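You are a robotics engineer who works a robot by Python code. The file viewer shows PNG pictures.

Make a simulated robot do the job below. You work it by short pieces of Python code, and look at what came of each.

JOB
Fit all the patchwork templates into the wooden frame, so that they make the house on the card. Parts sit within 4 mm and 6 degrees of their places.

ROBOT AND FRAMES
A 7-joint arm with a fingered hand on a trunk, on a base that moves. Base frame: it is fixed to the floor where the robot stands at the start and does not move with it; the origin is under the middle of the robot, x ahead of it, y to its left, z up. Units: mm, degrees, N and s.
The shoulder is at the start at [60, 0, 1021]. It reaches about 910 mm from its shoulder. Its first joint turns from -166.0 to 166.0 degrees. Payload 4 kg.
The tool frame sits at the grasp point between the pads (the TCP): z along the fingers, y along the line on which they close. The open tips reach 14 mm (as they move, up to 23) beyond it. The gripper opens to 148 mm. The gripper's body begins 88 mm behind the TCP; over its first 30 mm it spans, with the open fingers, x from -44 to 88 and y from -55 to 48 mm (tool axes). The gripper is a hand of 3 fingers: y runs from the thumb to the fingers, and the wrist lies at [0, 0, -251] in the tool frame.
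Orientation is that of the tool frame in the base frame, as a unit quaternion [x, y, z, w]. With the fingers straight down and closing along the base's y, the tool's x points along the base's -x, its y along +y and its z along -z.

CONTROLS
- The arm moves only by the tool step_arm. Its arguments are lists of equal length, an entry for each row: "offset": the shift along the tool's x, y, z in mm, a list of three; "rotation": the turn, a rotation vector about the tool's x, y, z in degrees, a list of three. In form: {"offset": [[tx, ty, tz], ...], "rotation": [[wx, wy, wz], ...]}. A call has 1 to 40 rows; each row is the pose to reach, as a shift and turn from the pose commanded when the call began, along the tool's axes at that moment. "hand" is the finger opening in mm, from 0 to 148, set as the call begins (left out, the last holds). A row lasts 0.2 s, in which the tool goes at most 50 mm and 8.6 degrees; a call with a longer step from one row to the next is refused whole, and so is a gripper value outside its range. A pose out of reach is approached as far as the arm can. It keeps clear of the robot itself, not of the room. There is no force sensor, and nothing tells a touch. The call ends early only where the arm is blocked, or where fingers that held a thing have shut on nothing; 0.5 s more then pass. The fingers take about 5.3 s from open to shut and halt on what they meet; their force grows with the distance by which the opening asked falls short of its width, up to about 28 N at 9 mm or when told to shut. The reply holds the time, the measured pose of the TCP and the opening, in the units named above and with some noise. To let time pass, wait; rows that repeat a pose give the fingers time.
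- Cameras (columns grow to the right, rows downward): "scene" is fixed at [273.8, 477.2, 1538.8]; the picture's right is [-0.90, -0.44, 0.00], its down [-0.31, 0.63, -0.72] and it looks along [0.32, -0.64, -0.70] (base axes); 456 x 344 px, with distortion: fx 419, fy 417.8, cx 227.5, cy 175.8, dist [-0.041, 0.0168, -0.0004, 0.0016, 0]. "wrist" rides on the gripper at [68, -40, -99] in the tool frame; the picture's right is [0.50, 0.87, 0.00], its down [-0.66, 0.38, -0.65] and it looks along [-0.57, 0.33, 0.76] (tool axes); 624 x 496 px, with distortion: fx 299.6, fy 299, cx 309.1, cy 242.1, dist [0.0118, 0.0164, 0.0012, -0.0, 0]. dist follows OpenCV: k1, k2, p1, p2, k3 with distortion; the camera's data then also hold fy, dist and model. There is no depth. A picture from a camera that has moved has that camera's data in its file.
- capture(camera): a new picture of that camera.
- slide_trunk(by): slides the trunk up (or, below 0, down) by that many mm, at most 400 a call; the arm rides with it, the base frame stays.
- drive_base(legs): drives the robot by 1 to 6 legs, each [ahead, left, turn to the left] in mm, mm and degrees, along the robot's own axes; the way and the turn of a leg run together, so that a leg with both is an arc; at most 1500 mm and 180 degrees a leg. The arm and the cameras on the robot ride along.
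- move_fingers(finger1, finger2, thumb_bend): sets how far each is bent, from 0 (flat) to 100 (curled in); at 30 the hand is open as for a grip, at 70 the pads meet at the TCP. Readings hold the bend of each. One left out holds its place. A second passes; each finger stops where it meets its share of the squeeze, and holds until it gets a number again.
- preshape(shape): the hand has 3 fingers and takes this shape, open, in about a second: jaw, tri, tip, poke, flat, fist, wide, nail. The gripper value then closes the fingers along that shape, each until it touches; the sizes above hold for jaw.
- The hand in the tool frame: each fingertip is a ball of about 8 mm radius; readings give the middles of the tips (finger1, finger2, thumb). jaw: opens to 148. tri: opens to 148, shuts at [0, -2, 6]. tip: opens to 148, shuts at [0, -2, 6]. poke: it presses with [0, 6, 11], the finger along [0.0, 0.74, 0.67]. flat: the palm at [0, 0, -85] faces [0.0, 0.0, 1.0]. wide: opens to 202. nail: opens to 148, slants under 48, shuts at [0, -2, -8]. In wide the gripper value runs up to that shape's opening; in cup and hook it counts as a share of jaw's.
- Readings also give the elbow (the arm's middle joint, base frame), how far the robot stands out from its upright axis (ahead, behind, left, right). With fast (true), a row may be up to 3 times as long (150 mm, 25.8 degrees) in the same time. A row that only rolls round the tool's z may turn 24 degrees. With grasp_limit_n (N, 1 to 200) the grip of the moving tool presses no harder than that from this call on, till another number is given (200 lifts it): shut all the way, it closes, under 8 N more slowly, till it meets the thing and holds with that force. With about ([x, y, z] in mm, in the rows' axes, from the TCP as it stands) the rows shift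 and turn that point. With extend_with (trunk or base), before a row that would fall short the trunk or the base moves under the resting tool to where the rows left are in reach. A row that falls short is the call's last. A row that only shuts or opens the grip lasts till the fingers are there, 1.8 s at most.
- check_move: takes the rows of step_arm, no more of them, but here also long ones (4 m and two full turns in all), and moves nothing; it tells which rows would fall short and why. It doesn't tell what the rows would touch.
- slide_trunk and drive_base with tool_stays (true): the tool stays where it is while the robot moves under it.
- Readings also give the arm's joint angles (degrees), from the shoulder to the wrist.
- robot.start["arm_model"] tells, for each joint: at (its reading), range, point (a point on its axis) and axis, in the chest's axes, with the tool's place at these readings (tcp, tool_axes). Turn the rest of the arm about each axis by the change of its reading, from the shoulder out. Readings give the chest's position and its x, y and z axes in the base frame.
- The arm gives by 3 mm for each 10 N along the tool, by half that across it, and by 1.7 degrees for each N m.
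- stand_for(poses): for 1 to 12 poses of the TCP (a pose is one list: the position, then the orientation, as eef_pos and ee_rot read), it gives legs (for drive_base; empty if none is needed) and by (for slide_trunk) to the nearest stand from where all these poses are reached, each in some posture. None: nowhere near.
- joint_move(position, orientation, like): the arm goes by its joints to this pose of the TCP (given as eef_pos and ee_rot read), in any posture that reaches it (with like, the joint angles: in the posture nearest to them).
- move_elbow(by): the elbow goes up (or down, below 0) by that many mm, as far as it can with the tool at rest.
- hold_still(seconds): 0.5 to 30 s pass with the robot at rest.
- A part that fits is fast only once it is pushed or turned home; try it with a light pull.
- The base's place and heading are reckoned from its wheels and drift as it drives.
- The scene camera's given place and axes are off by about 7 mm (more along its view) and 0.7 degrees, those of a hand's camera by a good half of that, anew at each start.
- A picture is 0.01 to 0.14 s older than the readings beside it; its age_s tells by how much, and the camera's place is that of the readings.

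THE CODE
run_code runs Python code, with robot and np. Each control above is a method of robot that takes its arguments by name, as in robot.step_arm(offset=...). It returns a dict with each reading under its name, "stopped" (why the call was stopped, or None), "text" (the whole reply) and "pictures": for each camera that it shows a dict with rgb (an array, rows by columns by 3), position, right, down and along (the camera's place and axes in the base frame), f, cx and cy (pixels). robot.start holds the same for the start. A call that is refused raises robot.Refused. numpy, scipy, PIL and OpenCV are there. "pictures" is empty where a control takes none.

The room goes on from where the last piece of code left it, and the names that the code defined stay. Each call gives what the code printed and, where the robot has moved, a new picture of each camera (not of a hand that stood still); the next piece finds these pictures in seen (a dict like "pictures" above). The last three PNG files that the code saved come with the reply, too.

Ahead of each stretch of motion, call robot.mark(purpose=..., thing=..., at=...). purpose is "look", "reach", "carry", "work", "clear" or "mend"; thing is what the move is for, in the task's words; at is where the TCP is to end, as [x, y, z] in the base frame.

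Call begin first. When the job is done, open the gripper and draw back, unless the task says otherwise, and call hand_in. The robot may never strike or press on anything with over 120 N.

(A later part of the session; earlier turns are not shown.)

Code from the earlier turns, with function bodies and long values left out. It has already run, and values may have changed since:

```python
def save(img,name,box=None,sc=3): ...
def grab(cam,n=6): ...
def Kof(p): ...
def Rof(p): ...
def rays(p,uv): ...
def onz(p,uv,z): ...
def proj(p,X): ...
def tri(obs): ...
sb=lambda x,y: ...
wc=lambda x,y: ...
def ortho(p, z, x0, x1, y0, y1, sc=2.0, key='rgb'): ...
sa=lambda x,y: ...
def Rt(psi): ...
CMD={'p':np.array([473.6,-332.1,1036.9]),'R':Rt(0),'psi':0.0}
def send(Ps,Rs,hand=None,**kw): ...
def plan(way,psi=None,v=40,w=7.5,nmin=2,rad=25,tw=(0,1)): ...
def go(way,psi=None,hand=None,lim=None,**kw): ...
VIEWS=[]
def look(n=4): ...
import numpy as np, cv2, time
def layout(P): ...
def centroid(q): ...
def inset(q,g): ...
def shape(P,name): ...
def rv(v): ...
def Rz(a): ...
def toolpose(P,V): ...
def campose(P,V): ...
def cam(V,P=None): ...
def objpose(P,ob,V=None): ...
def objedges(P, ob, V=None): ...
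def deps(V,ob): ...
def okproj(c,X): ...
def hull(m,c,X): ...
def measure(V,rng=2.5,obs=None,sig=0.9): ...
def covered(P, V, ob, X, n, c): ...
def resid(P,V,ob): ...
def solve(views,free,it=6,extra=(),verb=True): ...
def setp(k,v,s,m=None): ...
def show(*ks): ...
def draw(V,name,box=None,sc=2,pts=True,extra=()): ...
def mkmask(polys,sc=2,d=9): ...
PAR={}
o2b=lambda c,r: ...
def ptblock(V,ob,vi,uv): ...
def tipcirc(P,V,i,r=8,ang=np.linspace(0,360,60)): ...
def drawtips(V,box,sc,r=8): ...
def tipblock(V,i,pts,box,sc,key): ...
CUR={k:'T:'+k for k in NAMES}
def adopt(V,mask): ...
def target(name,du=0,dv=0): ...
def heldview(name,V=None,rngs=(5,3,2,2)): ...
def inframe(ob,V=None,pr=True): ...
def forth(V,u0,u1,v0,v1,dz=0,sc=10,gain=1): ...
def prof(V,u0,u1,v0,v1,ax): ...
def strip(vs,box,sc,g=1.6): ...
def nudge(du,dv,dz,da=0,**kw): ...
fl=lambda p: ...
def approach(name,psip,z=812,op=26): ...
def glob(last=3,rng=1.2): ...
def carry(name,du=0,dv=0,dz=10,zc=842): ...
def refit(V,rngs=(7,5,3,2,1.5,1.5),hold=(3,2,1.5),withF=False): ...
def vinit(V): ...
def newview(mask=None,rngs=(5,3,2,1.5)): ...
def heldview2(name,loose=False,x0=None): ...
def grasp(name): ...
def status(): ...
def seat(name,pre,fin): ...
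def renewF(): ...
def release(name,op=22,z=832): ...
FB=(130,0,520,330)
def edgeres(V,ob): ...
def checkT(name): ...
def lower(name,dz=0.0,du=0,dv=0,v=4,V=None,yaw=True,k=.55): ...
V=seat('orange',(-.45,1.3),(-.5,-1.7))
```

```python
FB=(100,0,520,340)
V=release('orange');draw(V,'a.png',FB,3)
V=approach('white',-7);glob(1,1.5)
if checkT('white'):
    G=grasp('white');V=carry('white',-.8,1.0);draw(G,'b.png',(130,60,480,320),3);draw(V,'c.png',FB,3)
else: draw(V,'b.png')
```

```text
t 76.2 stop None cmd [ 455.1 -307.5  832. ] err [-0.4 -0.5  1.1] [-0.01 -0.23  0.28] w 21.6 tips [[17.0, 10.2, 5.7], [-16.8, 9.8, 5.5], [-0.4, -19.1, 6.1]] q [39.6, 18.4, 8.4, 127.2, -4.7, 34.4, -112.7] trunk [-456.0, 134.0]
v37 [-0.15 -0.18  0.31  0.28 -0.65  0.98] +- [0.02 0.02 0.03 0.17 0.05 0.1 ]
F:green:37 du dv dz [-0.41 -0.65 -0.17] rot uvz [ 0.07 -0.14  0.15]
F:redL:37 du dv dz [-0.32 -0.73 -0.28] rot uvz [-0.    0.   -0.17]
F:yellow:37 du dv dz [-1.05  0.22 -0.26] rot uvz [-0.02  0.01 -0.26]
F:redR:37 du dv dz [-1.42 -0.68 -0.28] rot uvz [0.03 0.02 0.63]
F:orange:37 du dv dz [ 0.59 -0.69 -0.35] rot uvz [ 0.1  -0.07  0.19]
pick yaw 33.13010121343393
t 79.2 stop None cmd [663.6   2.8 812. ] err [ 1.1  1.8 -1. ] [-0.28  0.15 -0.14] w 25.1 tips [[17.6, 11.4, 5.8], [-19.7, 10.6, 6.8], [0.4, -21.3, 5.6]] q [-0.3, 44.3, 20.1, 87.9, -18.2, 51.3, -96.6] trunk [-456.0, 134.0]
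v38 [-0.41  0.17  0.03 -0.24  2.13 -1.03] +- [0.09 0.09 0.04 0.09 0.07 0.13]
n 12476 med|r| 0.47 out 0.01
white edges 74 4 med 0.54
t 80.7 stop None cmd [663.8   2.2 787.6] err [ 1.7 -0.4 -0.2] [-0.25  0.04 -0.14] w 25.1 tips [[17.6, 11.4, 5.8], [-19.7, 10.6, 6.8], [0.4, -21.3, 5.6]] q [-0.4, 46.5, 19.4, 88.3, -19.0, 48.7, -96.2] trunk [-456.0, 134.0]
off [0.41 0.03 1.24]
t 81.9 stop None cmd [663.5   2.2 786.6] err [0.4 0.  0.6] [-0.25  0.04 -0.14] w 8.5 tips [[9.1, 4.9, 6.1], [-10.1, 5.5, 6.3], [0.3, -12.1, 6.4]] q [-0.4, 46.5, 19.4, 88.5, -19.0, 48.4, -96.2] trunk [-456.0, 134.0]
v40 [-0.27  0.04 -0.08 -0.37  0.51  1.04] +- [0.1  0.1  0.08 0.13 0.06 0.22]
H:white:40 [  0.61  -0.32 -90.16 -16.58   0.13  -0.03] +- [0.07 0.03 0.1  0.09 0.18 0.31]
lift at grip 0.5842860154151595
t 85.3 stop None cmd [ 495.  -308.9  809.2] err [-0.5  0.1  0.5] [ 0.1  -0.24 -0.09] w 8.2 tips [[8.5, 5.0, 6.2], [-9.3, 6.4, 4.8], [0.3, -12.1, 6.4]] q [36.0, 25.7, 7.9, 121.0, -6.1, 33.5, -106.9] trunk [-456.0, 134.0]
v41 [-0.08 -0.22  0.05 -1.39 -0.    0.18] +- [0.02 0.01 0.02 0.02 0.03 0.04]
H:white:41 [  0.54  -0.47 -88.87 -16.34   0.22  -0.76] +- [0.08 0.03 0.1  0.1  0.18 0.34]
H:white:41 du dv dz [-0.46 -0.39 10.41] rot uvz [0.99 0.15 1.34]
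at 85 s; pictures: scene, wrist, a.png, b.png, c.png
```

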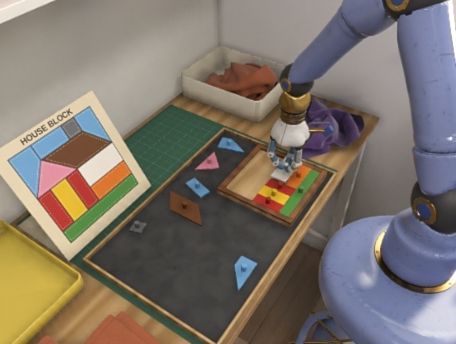

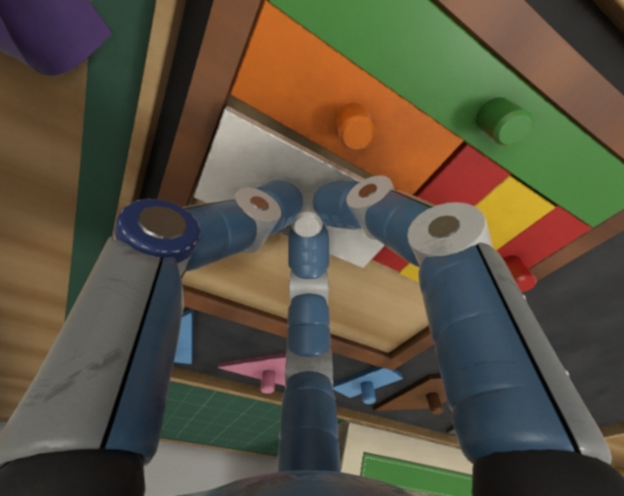

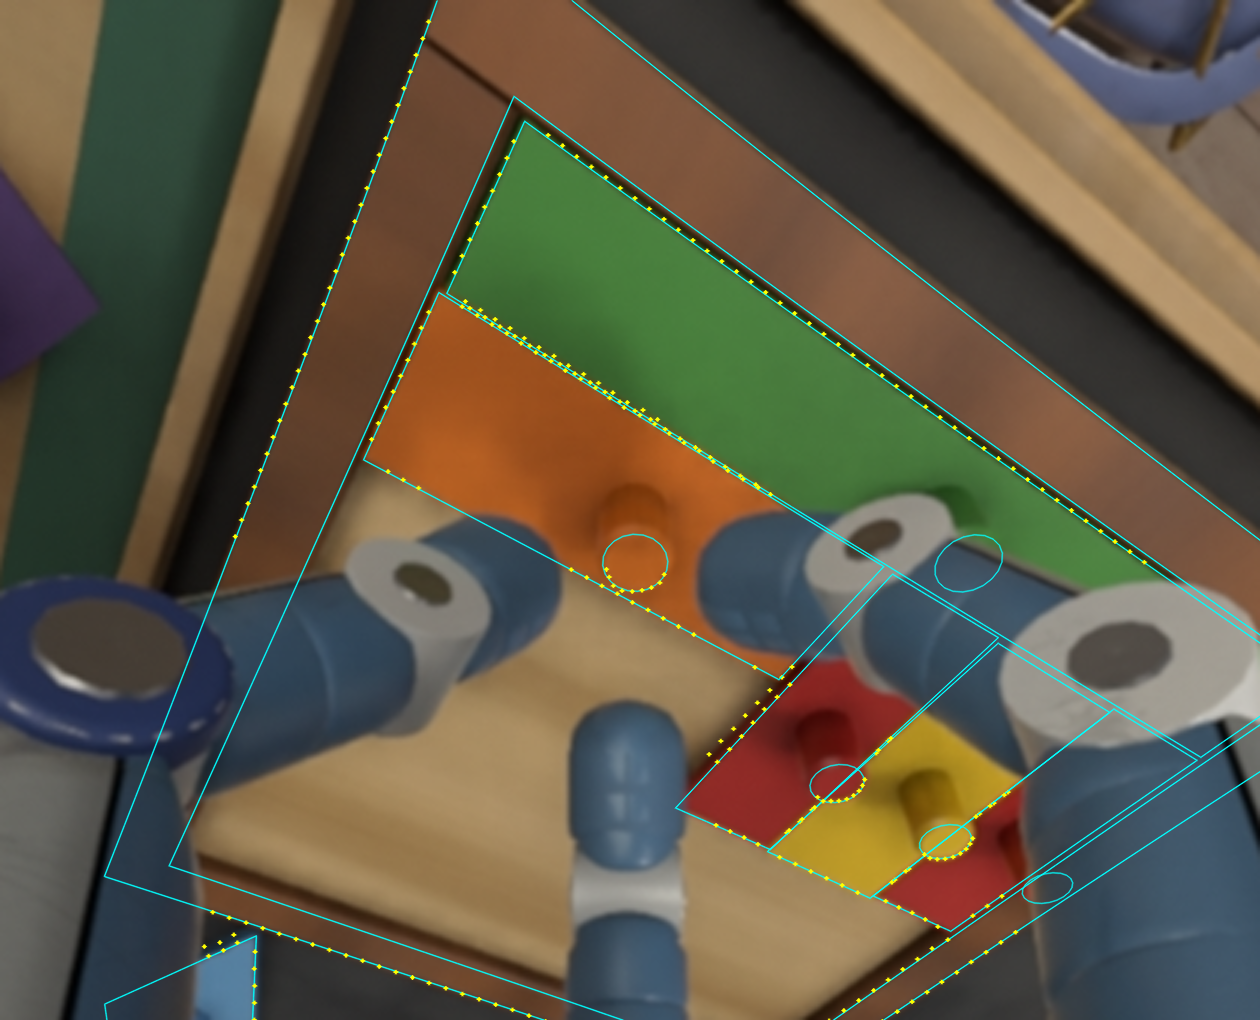

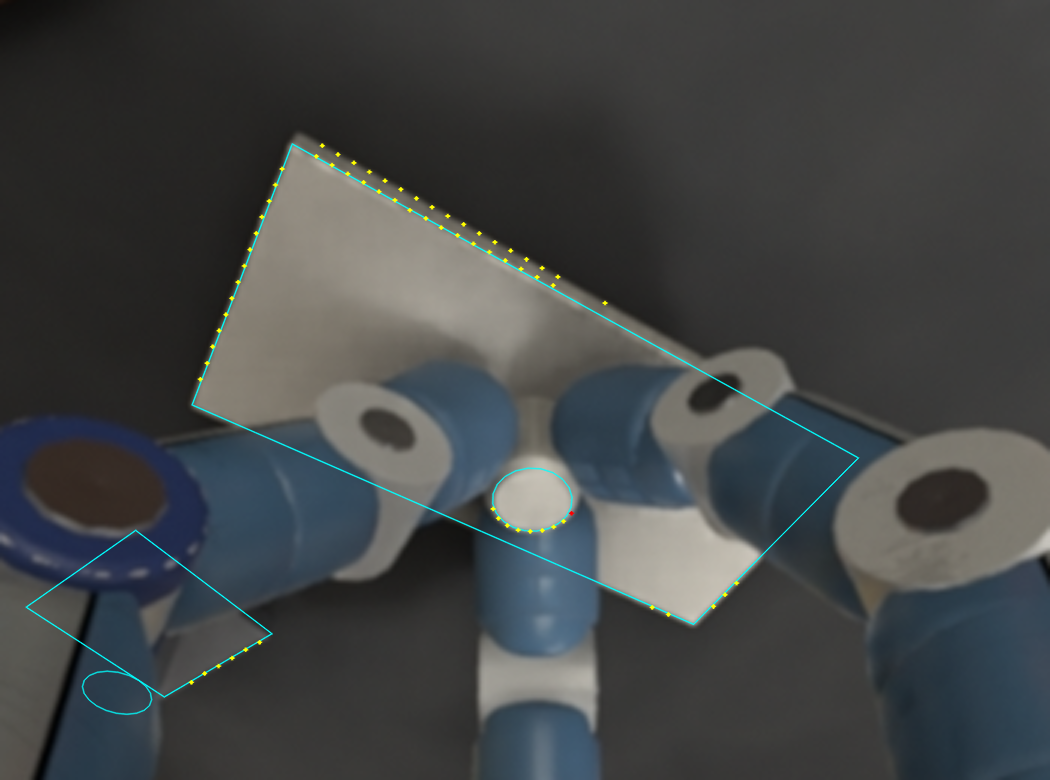

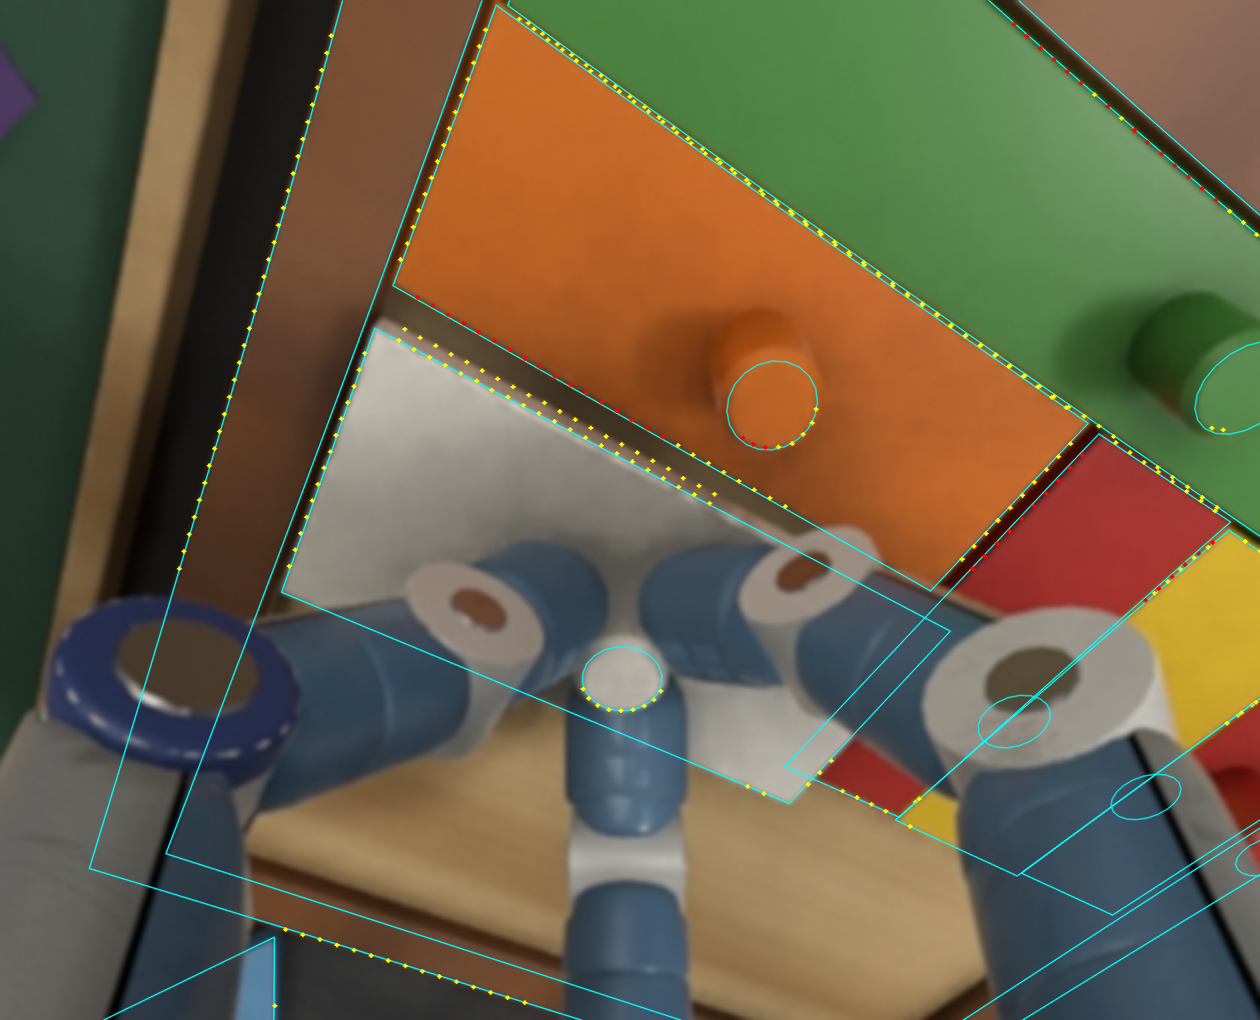

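```python
def seat(name,pre,fin,gain=(1,1)):
    lower(name,dz=0.6,du=pre[0],dv=pre[1]);V=heldview2(name);d,e=inframe(CUR[name],V,False)
    if d[2]>2.4 or np.hypot(e[0],e[1])>3: print('CHECK');return V
    nudge((fin[0]-d[0])*gain[0],(fin[1]-d[1])*gain[1],min(0.1,-.3-d[2]),da=-e[2]*.8);return heldview2(name)
V=seat('white',(-.6,1.0),(-.6,-2.0),(.5,1));draw(V,'a.png',FB,3);
```

```text
t 86.6 stop None cmd [ 495.8 -308.9  799.3] err [ 1.7  0.4 -0.5] [-0.01 -0.11  0.22] w 8.2 tips [[8.5, 5.0, 6.2], [-9.3, 6.4, 4.8], [0.3, -12.1, 6.4]] q [35.3, 27.4, 7.4, 120.6, -6.3, 32.2, -105.5] trunk [-456.0, 134.0]
v42 [-0.15 -0.16  0.4   0.94 -0.13  0.17] +- [0.02 0.01 0.02 0.02 0.02 0.04]
H:white:42 [  0.61  -0.37 -88.83 -16.55   0.08  -0.53] +- [0.07 0.03 0.1  0.1  0.18 0.36]
H:white:42 du dv dz [-0.75  2.73  0.32] rot uvz [ 0.71 -0.06  0.39]
t 87.3 stop None cmd [ 491.1 -308.4  798.7] err [ 0.9 -0.4  0.6] [-0.25 -0.21  0.07] w 8.0 tips [[8.5, 5.0, 6.2], [-10.2, 4.8, 5.4], [0.3, -12.1, 6.4]] q [35.5, 27.0, 7.2, 121.4, -6.3, 31.7, -105.3] trunk [-456.0, 134.0]
v43 [-0.15 -0.22  0.15  1.2  -0.75  0.31] +- [0.02 0.01 0.02 0.02 0.02 0.04]
H:white:43 [  0.87  -0.47 -88.01 -16.54  -0.07  -0.38] +- [0.07 0.03 0.1  0.1  0.18 0.33]
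H:white:43 du dv dz [ 0.02 -1.39 -0.15] rot uvz [ 0.61 -0.2   0.65]
at 87 s; pictures: scene, wrist, a.png
```

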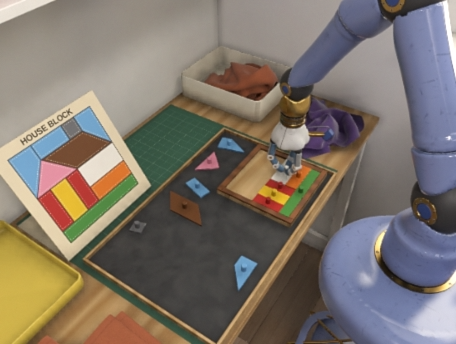

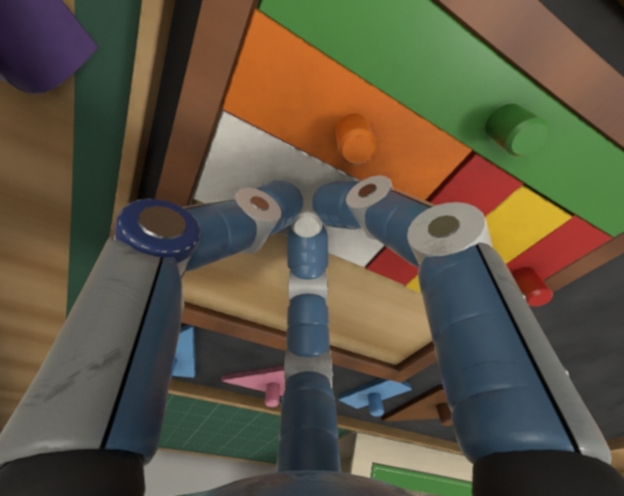

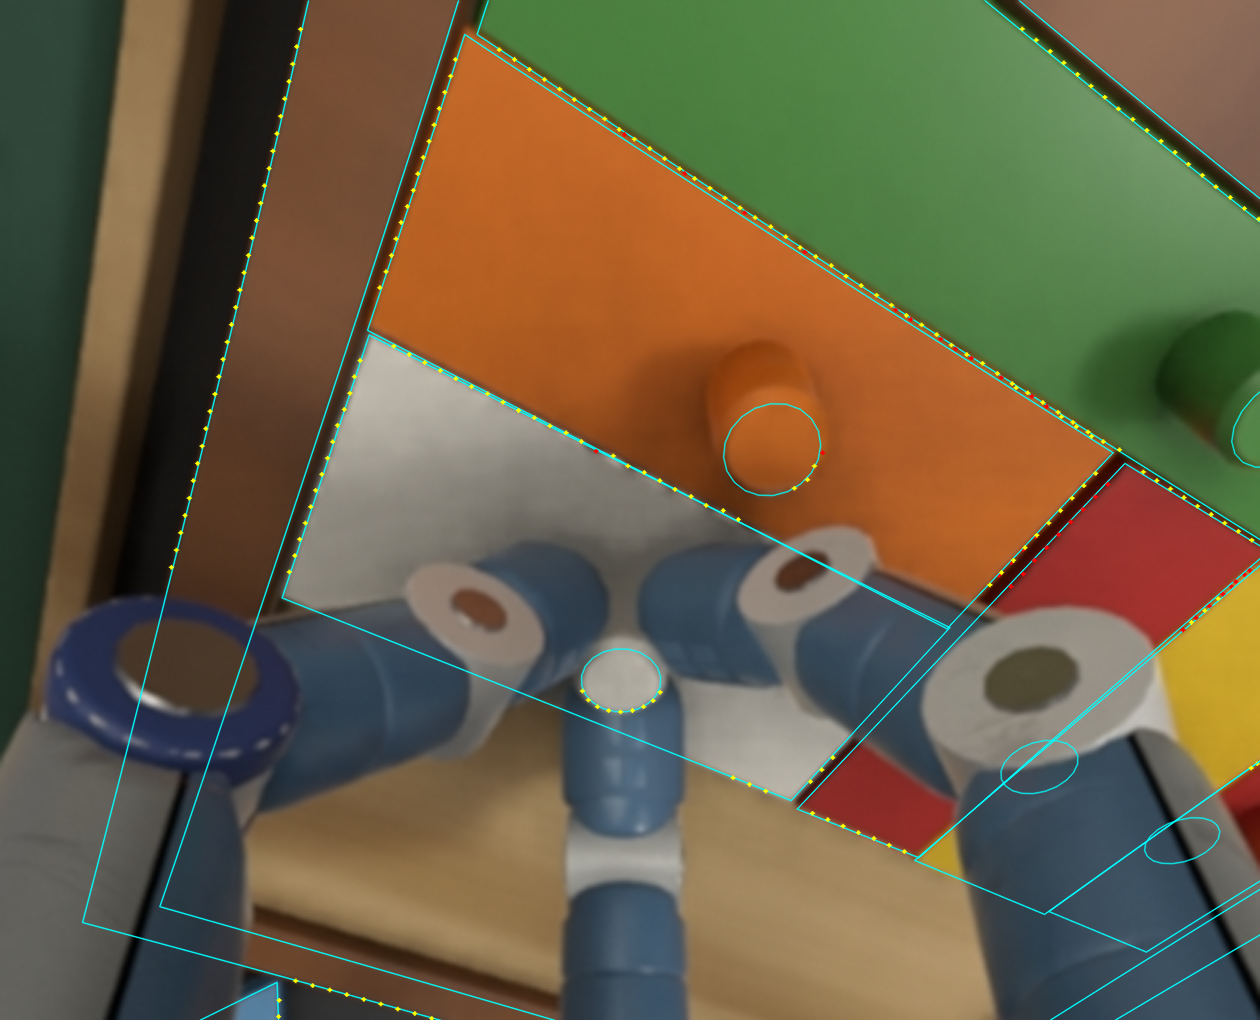

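```python
V=release('white');draw(V,'a.png',FB,3)
V=approach('skyL',-7);glob(1,1.5)
if checkT('skyL'):
    G=grasp('skyL');V=carry('skyL',2,-2);draw(G,'b.png',(130,60,480,320),3);draw(V,'c.png',FB,3)
else: draw(V,'b.png')
```

```text
t 89.6 stop None cmd [ 491.1 -308.4  832. ] err [ 0.2  1.9 -0.1] [-0.25 -0.21  0.07] w 21.6 tips [[16.2, 9.6, 6.6], [-15.8, 10.3, 6.1], [-0.1, -18.7, 5.8]] q [36.4, 22.2, 8.3, 121.1, -5.2, 36.8, -106.2] trunk [-456.0, 134.0]
v44 [-0.14 -0.21  0.1  -0.62  0.91  0.45] +- [0.02 0.02 0.02 0.05 0.04 0.06]
F:green:44 du dv dz [-0.12 -0.65 -0.07] rot uvz [-0.03  0.12  0.08]
F:redL:44 du dv dz [-0.39 -0.91 -0.15] rot uvz [ 0.01  0.   -0.18]
F:yellow:44 du dv dz [-1.05  0.32 -0.24] rot uvz [-0.06  0.01 -0.08]
F:redR:44 du dv dz [-1.62 -0.8  -0.13] rot uvz [-0.02  0.01  0.06]
F:orange:44 du dv dz [ 0.63 -1.12 -0.31] rot uvz [ 0.05 -0.01  0.08]
F:white:44 du dv dz [ 0.65 -0.82 -0.31] rot uvz [-0.03 -0.09  0.05]
pick yaw 8.776268927658236
t 91.7 stop None cmd [ 681.1 -356.1  812. ] err [-0.  -0.6 -1.7] [-0.13  0.22 -0.06] w 25.5 tips [[18.5, 11.0, 5.7], [-17.7, 11.3, 6.1], [-0.5, -20.7, 5.7]] q [30.9, 51.8, 11.7, 71.0, -11.0, 58.4, -116.4] trunk [-456.0, 134.0]
v45 [-0.1   0.18 -0.1   1.01 -1.19 -1.32] +- [0.03 0.08 0.03 0.07 0.05 0.1 ]
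n 14885 med|r| 0.48 out 0.01
skyL edges 72 4 med 0.65
t 93.2 stop None cmd [ 681.  -355.7  787.4] err [0.3 0.1 0.3] [-0.12  0.11 -0.17] w 25.5 tips [[18.5, 11.0, 5.7], [-17.7, 11.3, 6.1], [-0.5, -20.7, 5.7]] q [30.6, 53.7, 11.4, 71.8, -11.4, 55.6, -116.0] trunk [-456.0, 134.0]
off [1.18 0.53 0.93]
t 94.5 stop None cmd [ 680.  -356.2  786.7] err [-0.2  0.1 -0.5] [-0.24  0.1  -0.17] w 6.3 tips [[11.5, 6.5, 5.6], [-9.6, 5.9, 4.7], [-0.2, -8.9, 5.6]] q [30.7, 53.5, 11.4, 72.3, -11.4, 55.3, -116.0] trunk [-456.0, 134.0]
v47 [-0.24  0.11 -0.15  0.81  0.49  0.56] +- [0.03 0.09 0.02 0.05 0.16 0.1 ]
H:skyL:47 [ -0.05   2.51 -91.19 -16.67   0.02  -0.61] +- [0.09 0.11 0.24 0.13 0.44 0.46]
lift at grip 0.2716371815108687
t 97.0 stop None cmd [ 577.4 -208.   809.2] err [1.1 2.8 0.4] [-0.12 -0.11  0.03] w 6.9 tips [[11.1, 7.5, 6.3], [-9.6, 5.9, 4.7], [-0.2, -9.1, 5.0]] q [18.8, 30.8, 8.7, 111.5, -7.3, 38.1, -89.7] trunk [-456.0, 134.0]
v48 [-0.08 -0.14  0.1  -0.06  1.24  0.27] +- [0.02 0.03 0.02 0.03 0.05 0.05]
H:skyL:48 [ -0.01   2.95 -92.2  -16.61   0.25  -0.51] +- [0.12 0.18 0.34 0.18 0.58 0.56]
H:skyL:48 du dv dz [ 0.36 -2.13 10.33] rot uvz [ 0.65  0.21 -0.92]
at 97 s; pictures: scene, wrist, a.png, b.png, c.png
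```

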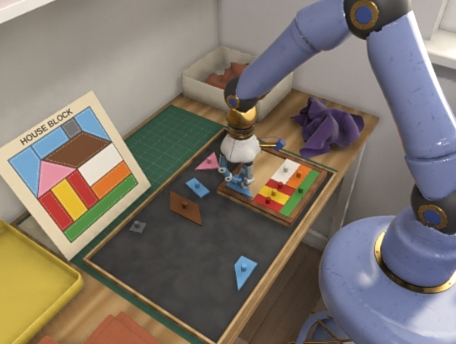

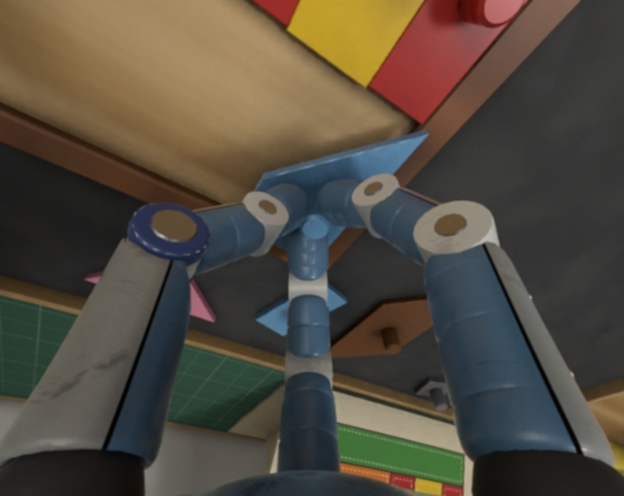

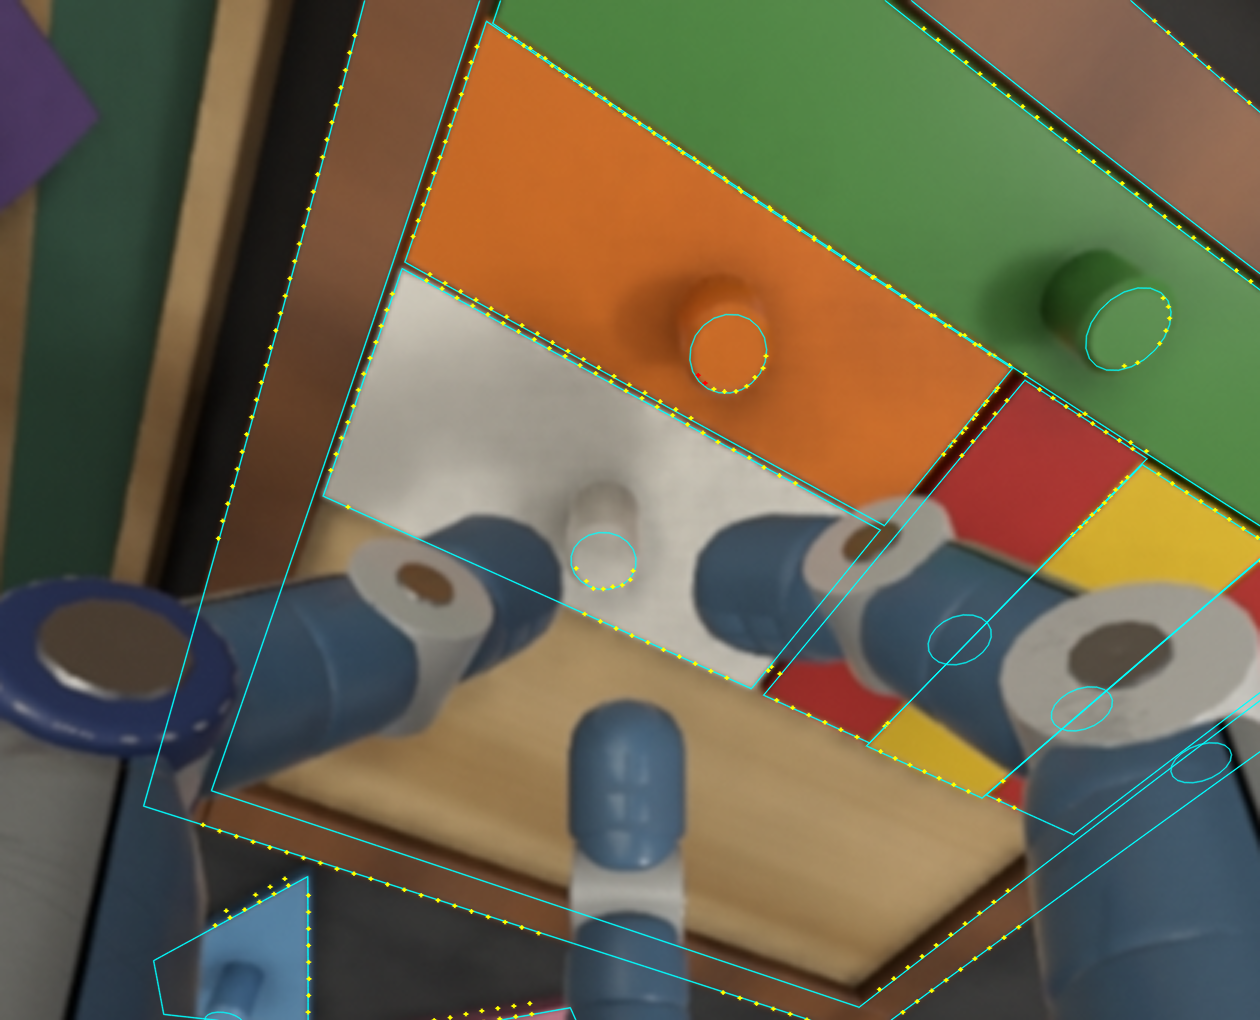

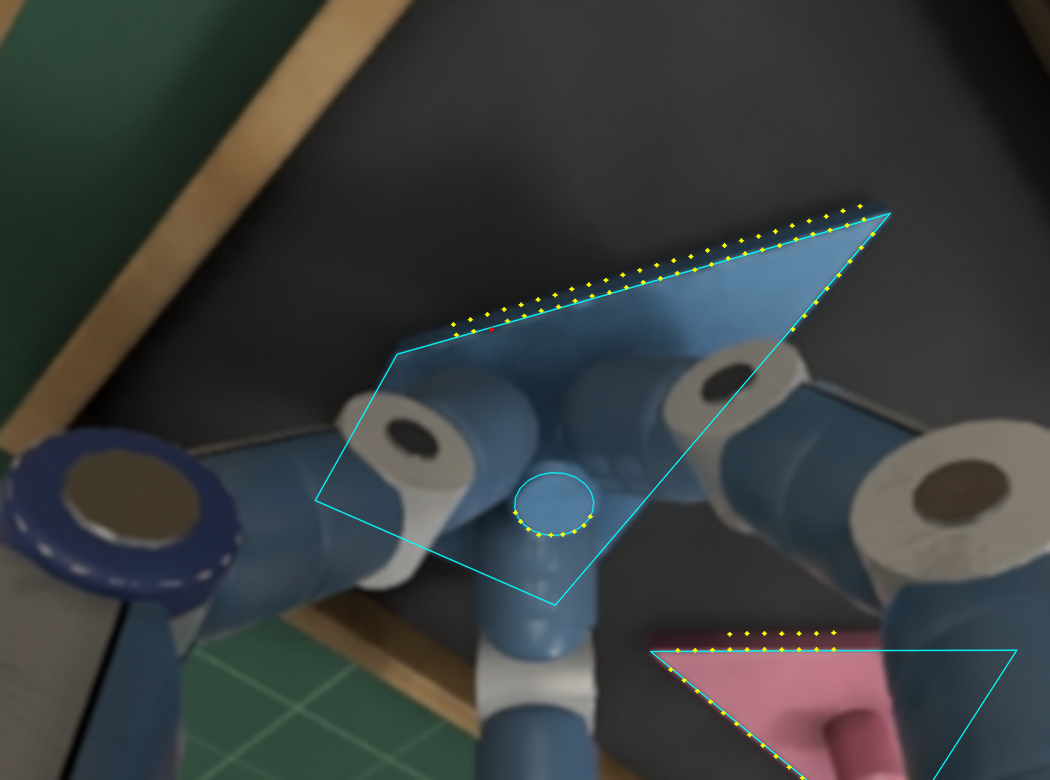

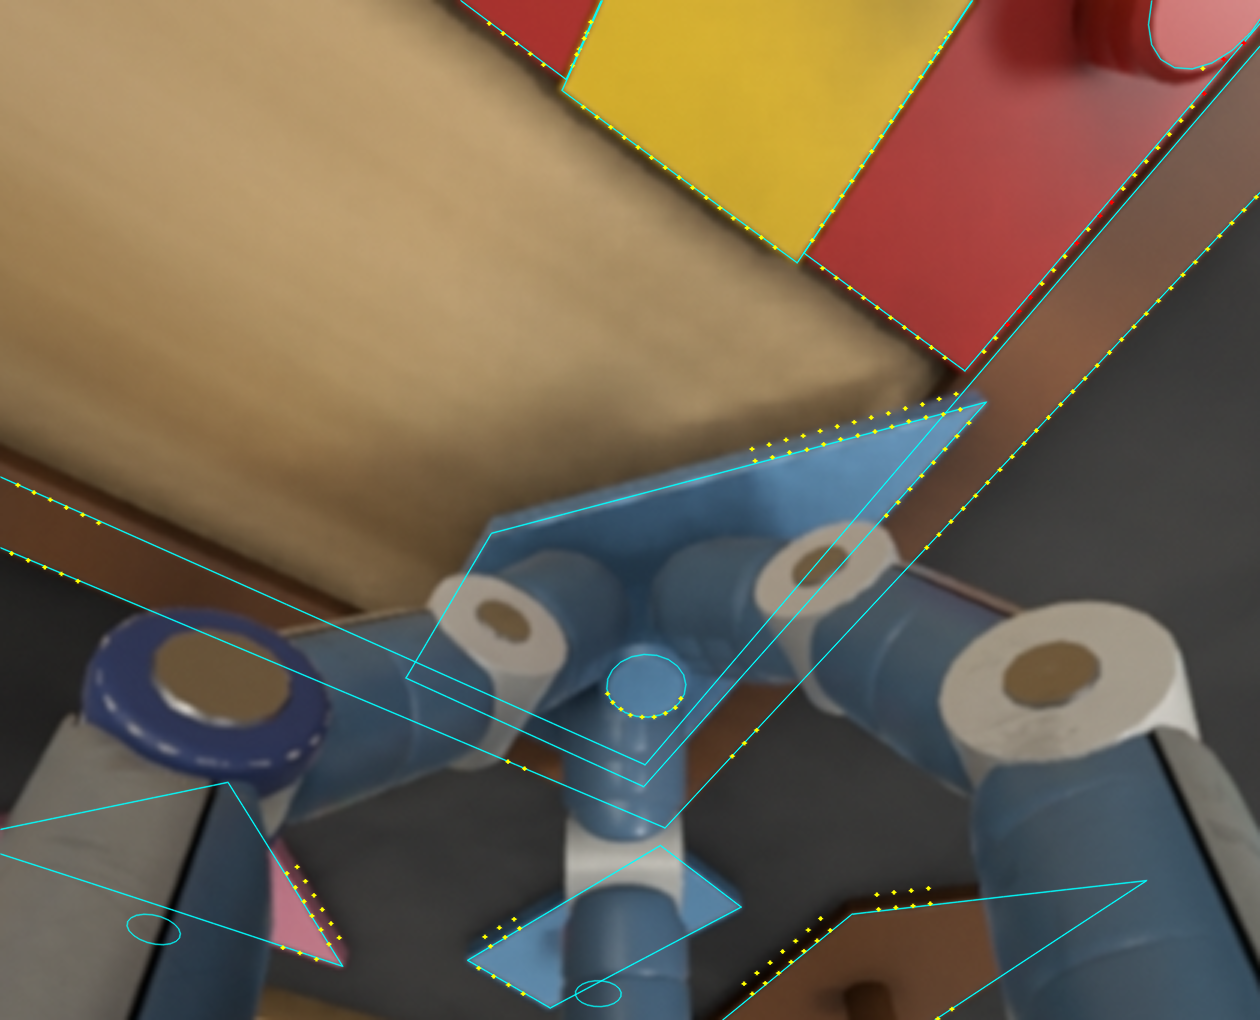

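```python
V=seat('skyL',(1.6,-.6),(-1.0,.8));draw(V,'a.png',FB,3);
```

```text
t 98.0 stop None cmd [ 578.9 -208.7  799.4] err [-0.1  2.  -1.4] [-0.12 -0.11 -0.32] w 6.6 tips [[11.1, 7.5, 6.3], [-9.6, 5.9, 4.7], [0.3, -8.0, 6.0]] q [18.8, 32.1, 8.6, 111.4, -7.7, 36.9, -90.0] trunk [-456.0, 134.0]
v49 [-0.07 -0.15 -0.31 -0.66  1.36  0.07] +- [0.02 0.02 0.02 0.02 0.04 0.04]
H:skyL:49 [ -0.11   2.9  -91.76 -16.61   0.16  -0.46] +- [0.12 0.17 0.33 0.18 0.58 0.57]
H:skyL:49 du dv dz [ 0.92 -1.34  0.38] rot uvz [0.62 0.12 0.04]
t 98.7 stop None cmd [ 581.2 -207.1  798.8] err [0.8 1.1 0.7] [-0.12 -0.11 -0.29] w 6.6 tips [[11.1, 7.5, 6.3], [-9.6, 5.9, 4.7], [0.3, -8.0, 6.0]] q [18.5, 32.4, 8.6, 111.0, -7.8, 37.1, -89.8] trunk [-456.0, 134.0]
v50 [-0.09 -0.16 -0.27 -0.86  0.89  0.39] +- [0.02 0.03 0.02 0.02 0.04 0.05]
H:skyL:50 [ -0.11   2.89 -92.   -16.62   0.09  -0.42] +- [0.12 0.17 0.33 0.18 0.58 0.56]
H:skyL:50 du dv dz [-0.5   0.65  0.  ] rot uvz [ 0.59  0.03 -0.2 ]
at 99 s; pictures: scene, wrist, a.png
```

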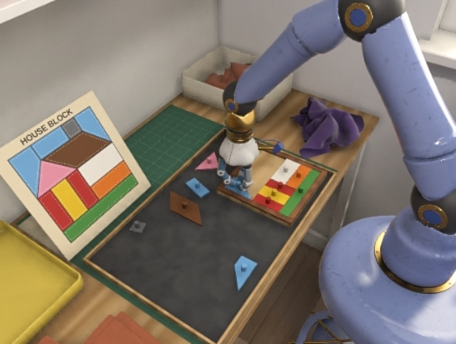

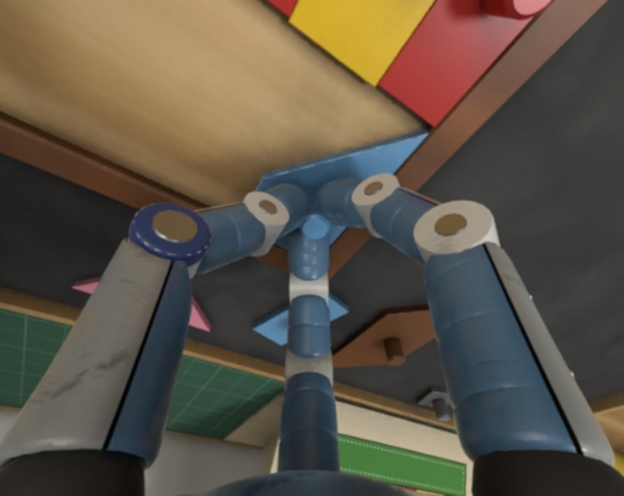

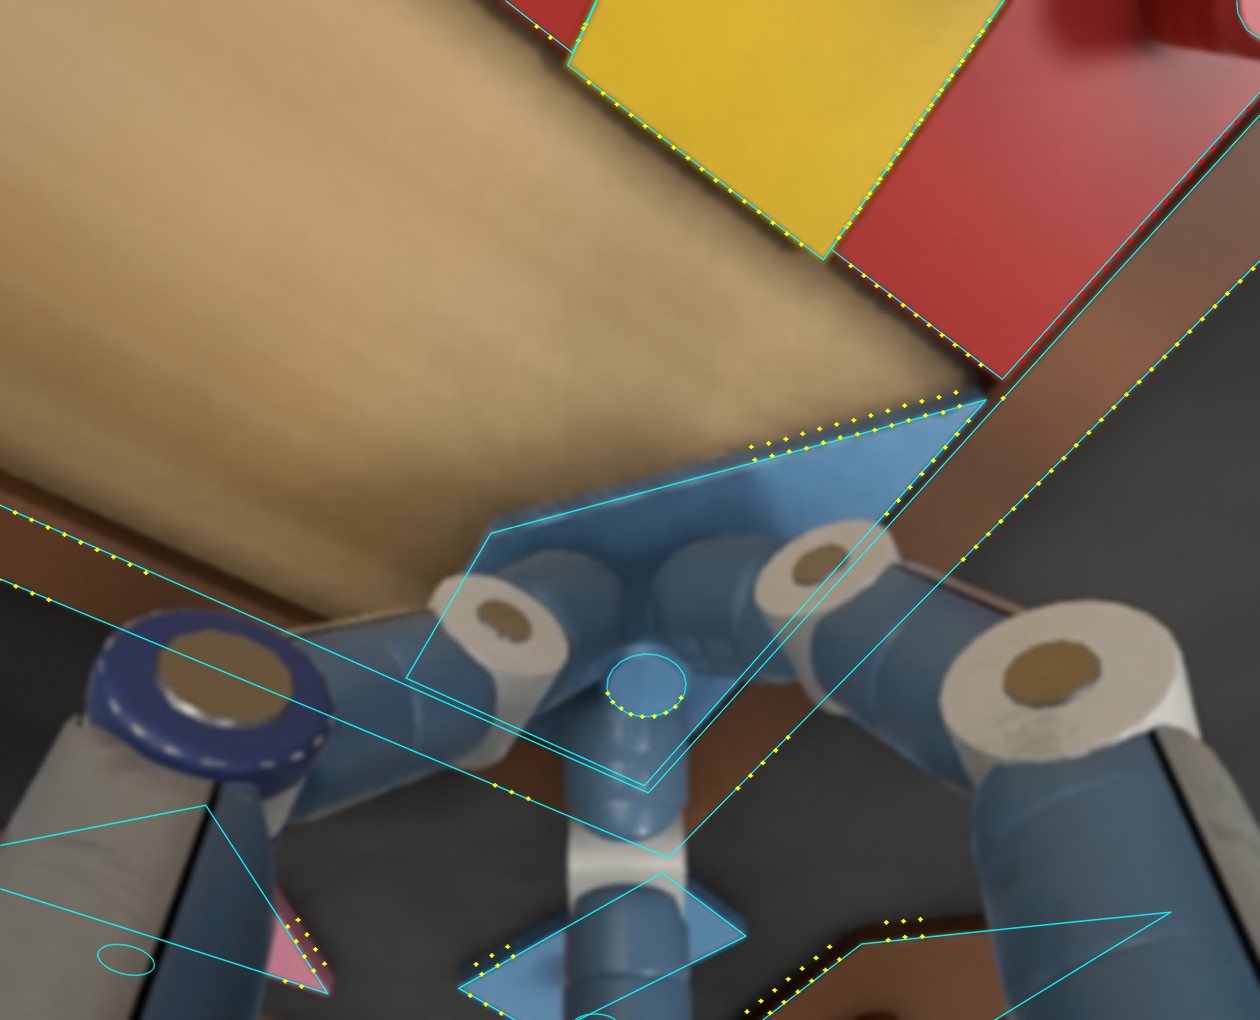

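```python
V=release('skyL');draw(V,'a.png',FB,3)
GT=PAR['frame'][2]-PAR['T:gable'][2];PSIP=-127
V=approach('gable',PSIP);glob(1,1.5)
if checkT('gable'):
    G=grasp('gable');V=carry('gable',4,1.5);draw(G,'b.png',(130,60,480,320),3);draw(V,'c.png',FB,3)
else: draw(V,'b.png')
```

```text
t 100.9 stop None cmd [ 581.2 -207.1  832. ] err [ 0.2  1.2 -0.7] [-0.12 -0.22 -0.29] w 21.8 tips [[16.1, 8.6, 6.1], [-16.4, 10.1, 5.5], [0.1, -18.6, 5.8]] q [19.3, 28.4, 9.5, 110.1, -6.9, 41.8, -90.5] trunk [-456.0, 134.0]
v51 [-0.13 -0.19 -0.27 -0.59  0.89  1.09] +- [0.03 0.04 0.02 0.13 0.09 0.16]
F:green:51 du dv dz [-0.16 -0.65 -0.19] rot uvz [0.   0.   0.07]
F:redL:51 du dv dz [-0.61 -0.98 -0.19] rot uvz [-0.    0.   -0.13]
F:yellow:51 du dv dz [-1.    0.17 -0.2 ] rot uvz [-0.   -0.   -0.14]
F:redR:51 du dv dz [-1.64 -0.8  -0.19] rot uvz [0.   0.   0.06]
F:orange:51 du dv dz [ 0.62 -1.14 -0.19] rot uvz [0.   0.   0.08]
F:white:51 du dv dz [ 0.64 -0.8  -0.19] rot uvz [0.   0.   0.06]
F:skyL:51 du dv dz [-0.29  0.68 -0.23] rot uvz [ 0.09  0.04 -0.26]
pick yaw 51.18123043840245
t 103.5 stop None cmd [ 696.  -263.6  812. ] err [ 0.4  0.  -0.4] [0.16 0.2  0.15] w 25.8 tips [[17.6, 10.5, 6.5], [-17.8, 10.8, 5.8], [-0.9, -20.5, 5.8]] q [27.9, 50.0, 21.5, 76.8, -19.4, 57.1, -144.0] trunk [-456.0, 134.0]
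v52 [0.23 0.22 0.16 1.21 0.26 0.68] +- [0.02 0.04 0.02 0.04 0.07 0.06]
n 16622 med|r| 0.47 out 0.01
gable edges 53 4 med 0.52
t 104.8 stop None cmd [ 695.7 -263.7  786.8] err [0.6 0.  1.2] [ 0.16  0.2  -0.1 ] w 25.8 tips [[17.6, 10.5, 6.5], [-17.8, 10.8, 5.8], [-0.9, -20.5, 5.8]] q [27.6, 52.2, 20.9, 77.4, -20.1, 54.3, -143.5] trunk [-456.0, 134.0]
off [ 0.42 -0.15  0.93]
t 106.8 stop None cmd [ 695.3 -263.6  786.1] err [-0.  -0.6  0.3] [0.16 0.2  0.  ] w 9.0 tips [[9.6, 5.1, 5.2], [-9.4, 6.2, 5.4], [0.2, -11.6, 5.1]] q [27.7, 52.1, 20.9, 77.7, -20.2, 54.0, -143.5] trunk [-456.0, 134.0]
v54 [ 0.18  0.16  0.05  0.13 -0.31  0.54] +- [0.03 0.03 0.03 0.09 0.13 0.12]
H:gable:54 [  0.65   0.66  29.33 -16.6   -0.18   0.4 ] +- [0.1  0.07 0.14 0.12 0.44 0.51]
lift at grip -0.22701592275984694
t 113.3 stop None cmd [ 543.8 -228.5  809.1] err [-0.4  0.3 -0.6] [-0.05  0.1  -0.02] w 9.0 tips [[9.6, 5.1, 5.2], [-9.4, 6.2, 5.4], [0.2, -11.6, 5.1]] q [0.2, 28.7, -18.5, 117.3, 14.8, 36.3, 7.8] trunk [-456.0, 134.0]
v55 [-0.06  0.2   0.    0.09  0.5  -0.37] +- [0.03 0.03 0.02 0.05 0.03 0.04]
H:gable:55 [  0.65   0.52  29.29 -16.45   0.13   1.06] +- [0.1  0.09 0.17 0.15 0.51 0.61]
H:gable:55 du dv dz [3.44 1.34 9.79] rot uvz [ 0.44  0.78 -0.03]
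at 113 s; pictures: scene, wrist, a.png, b.png, c.png
```

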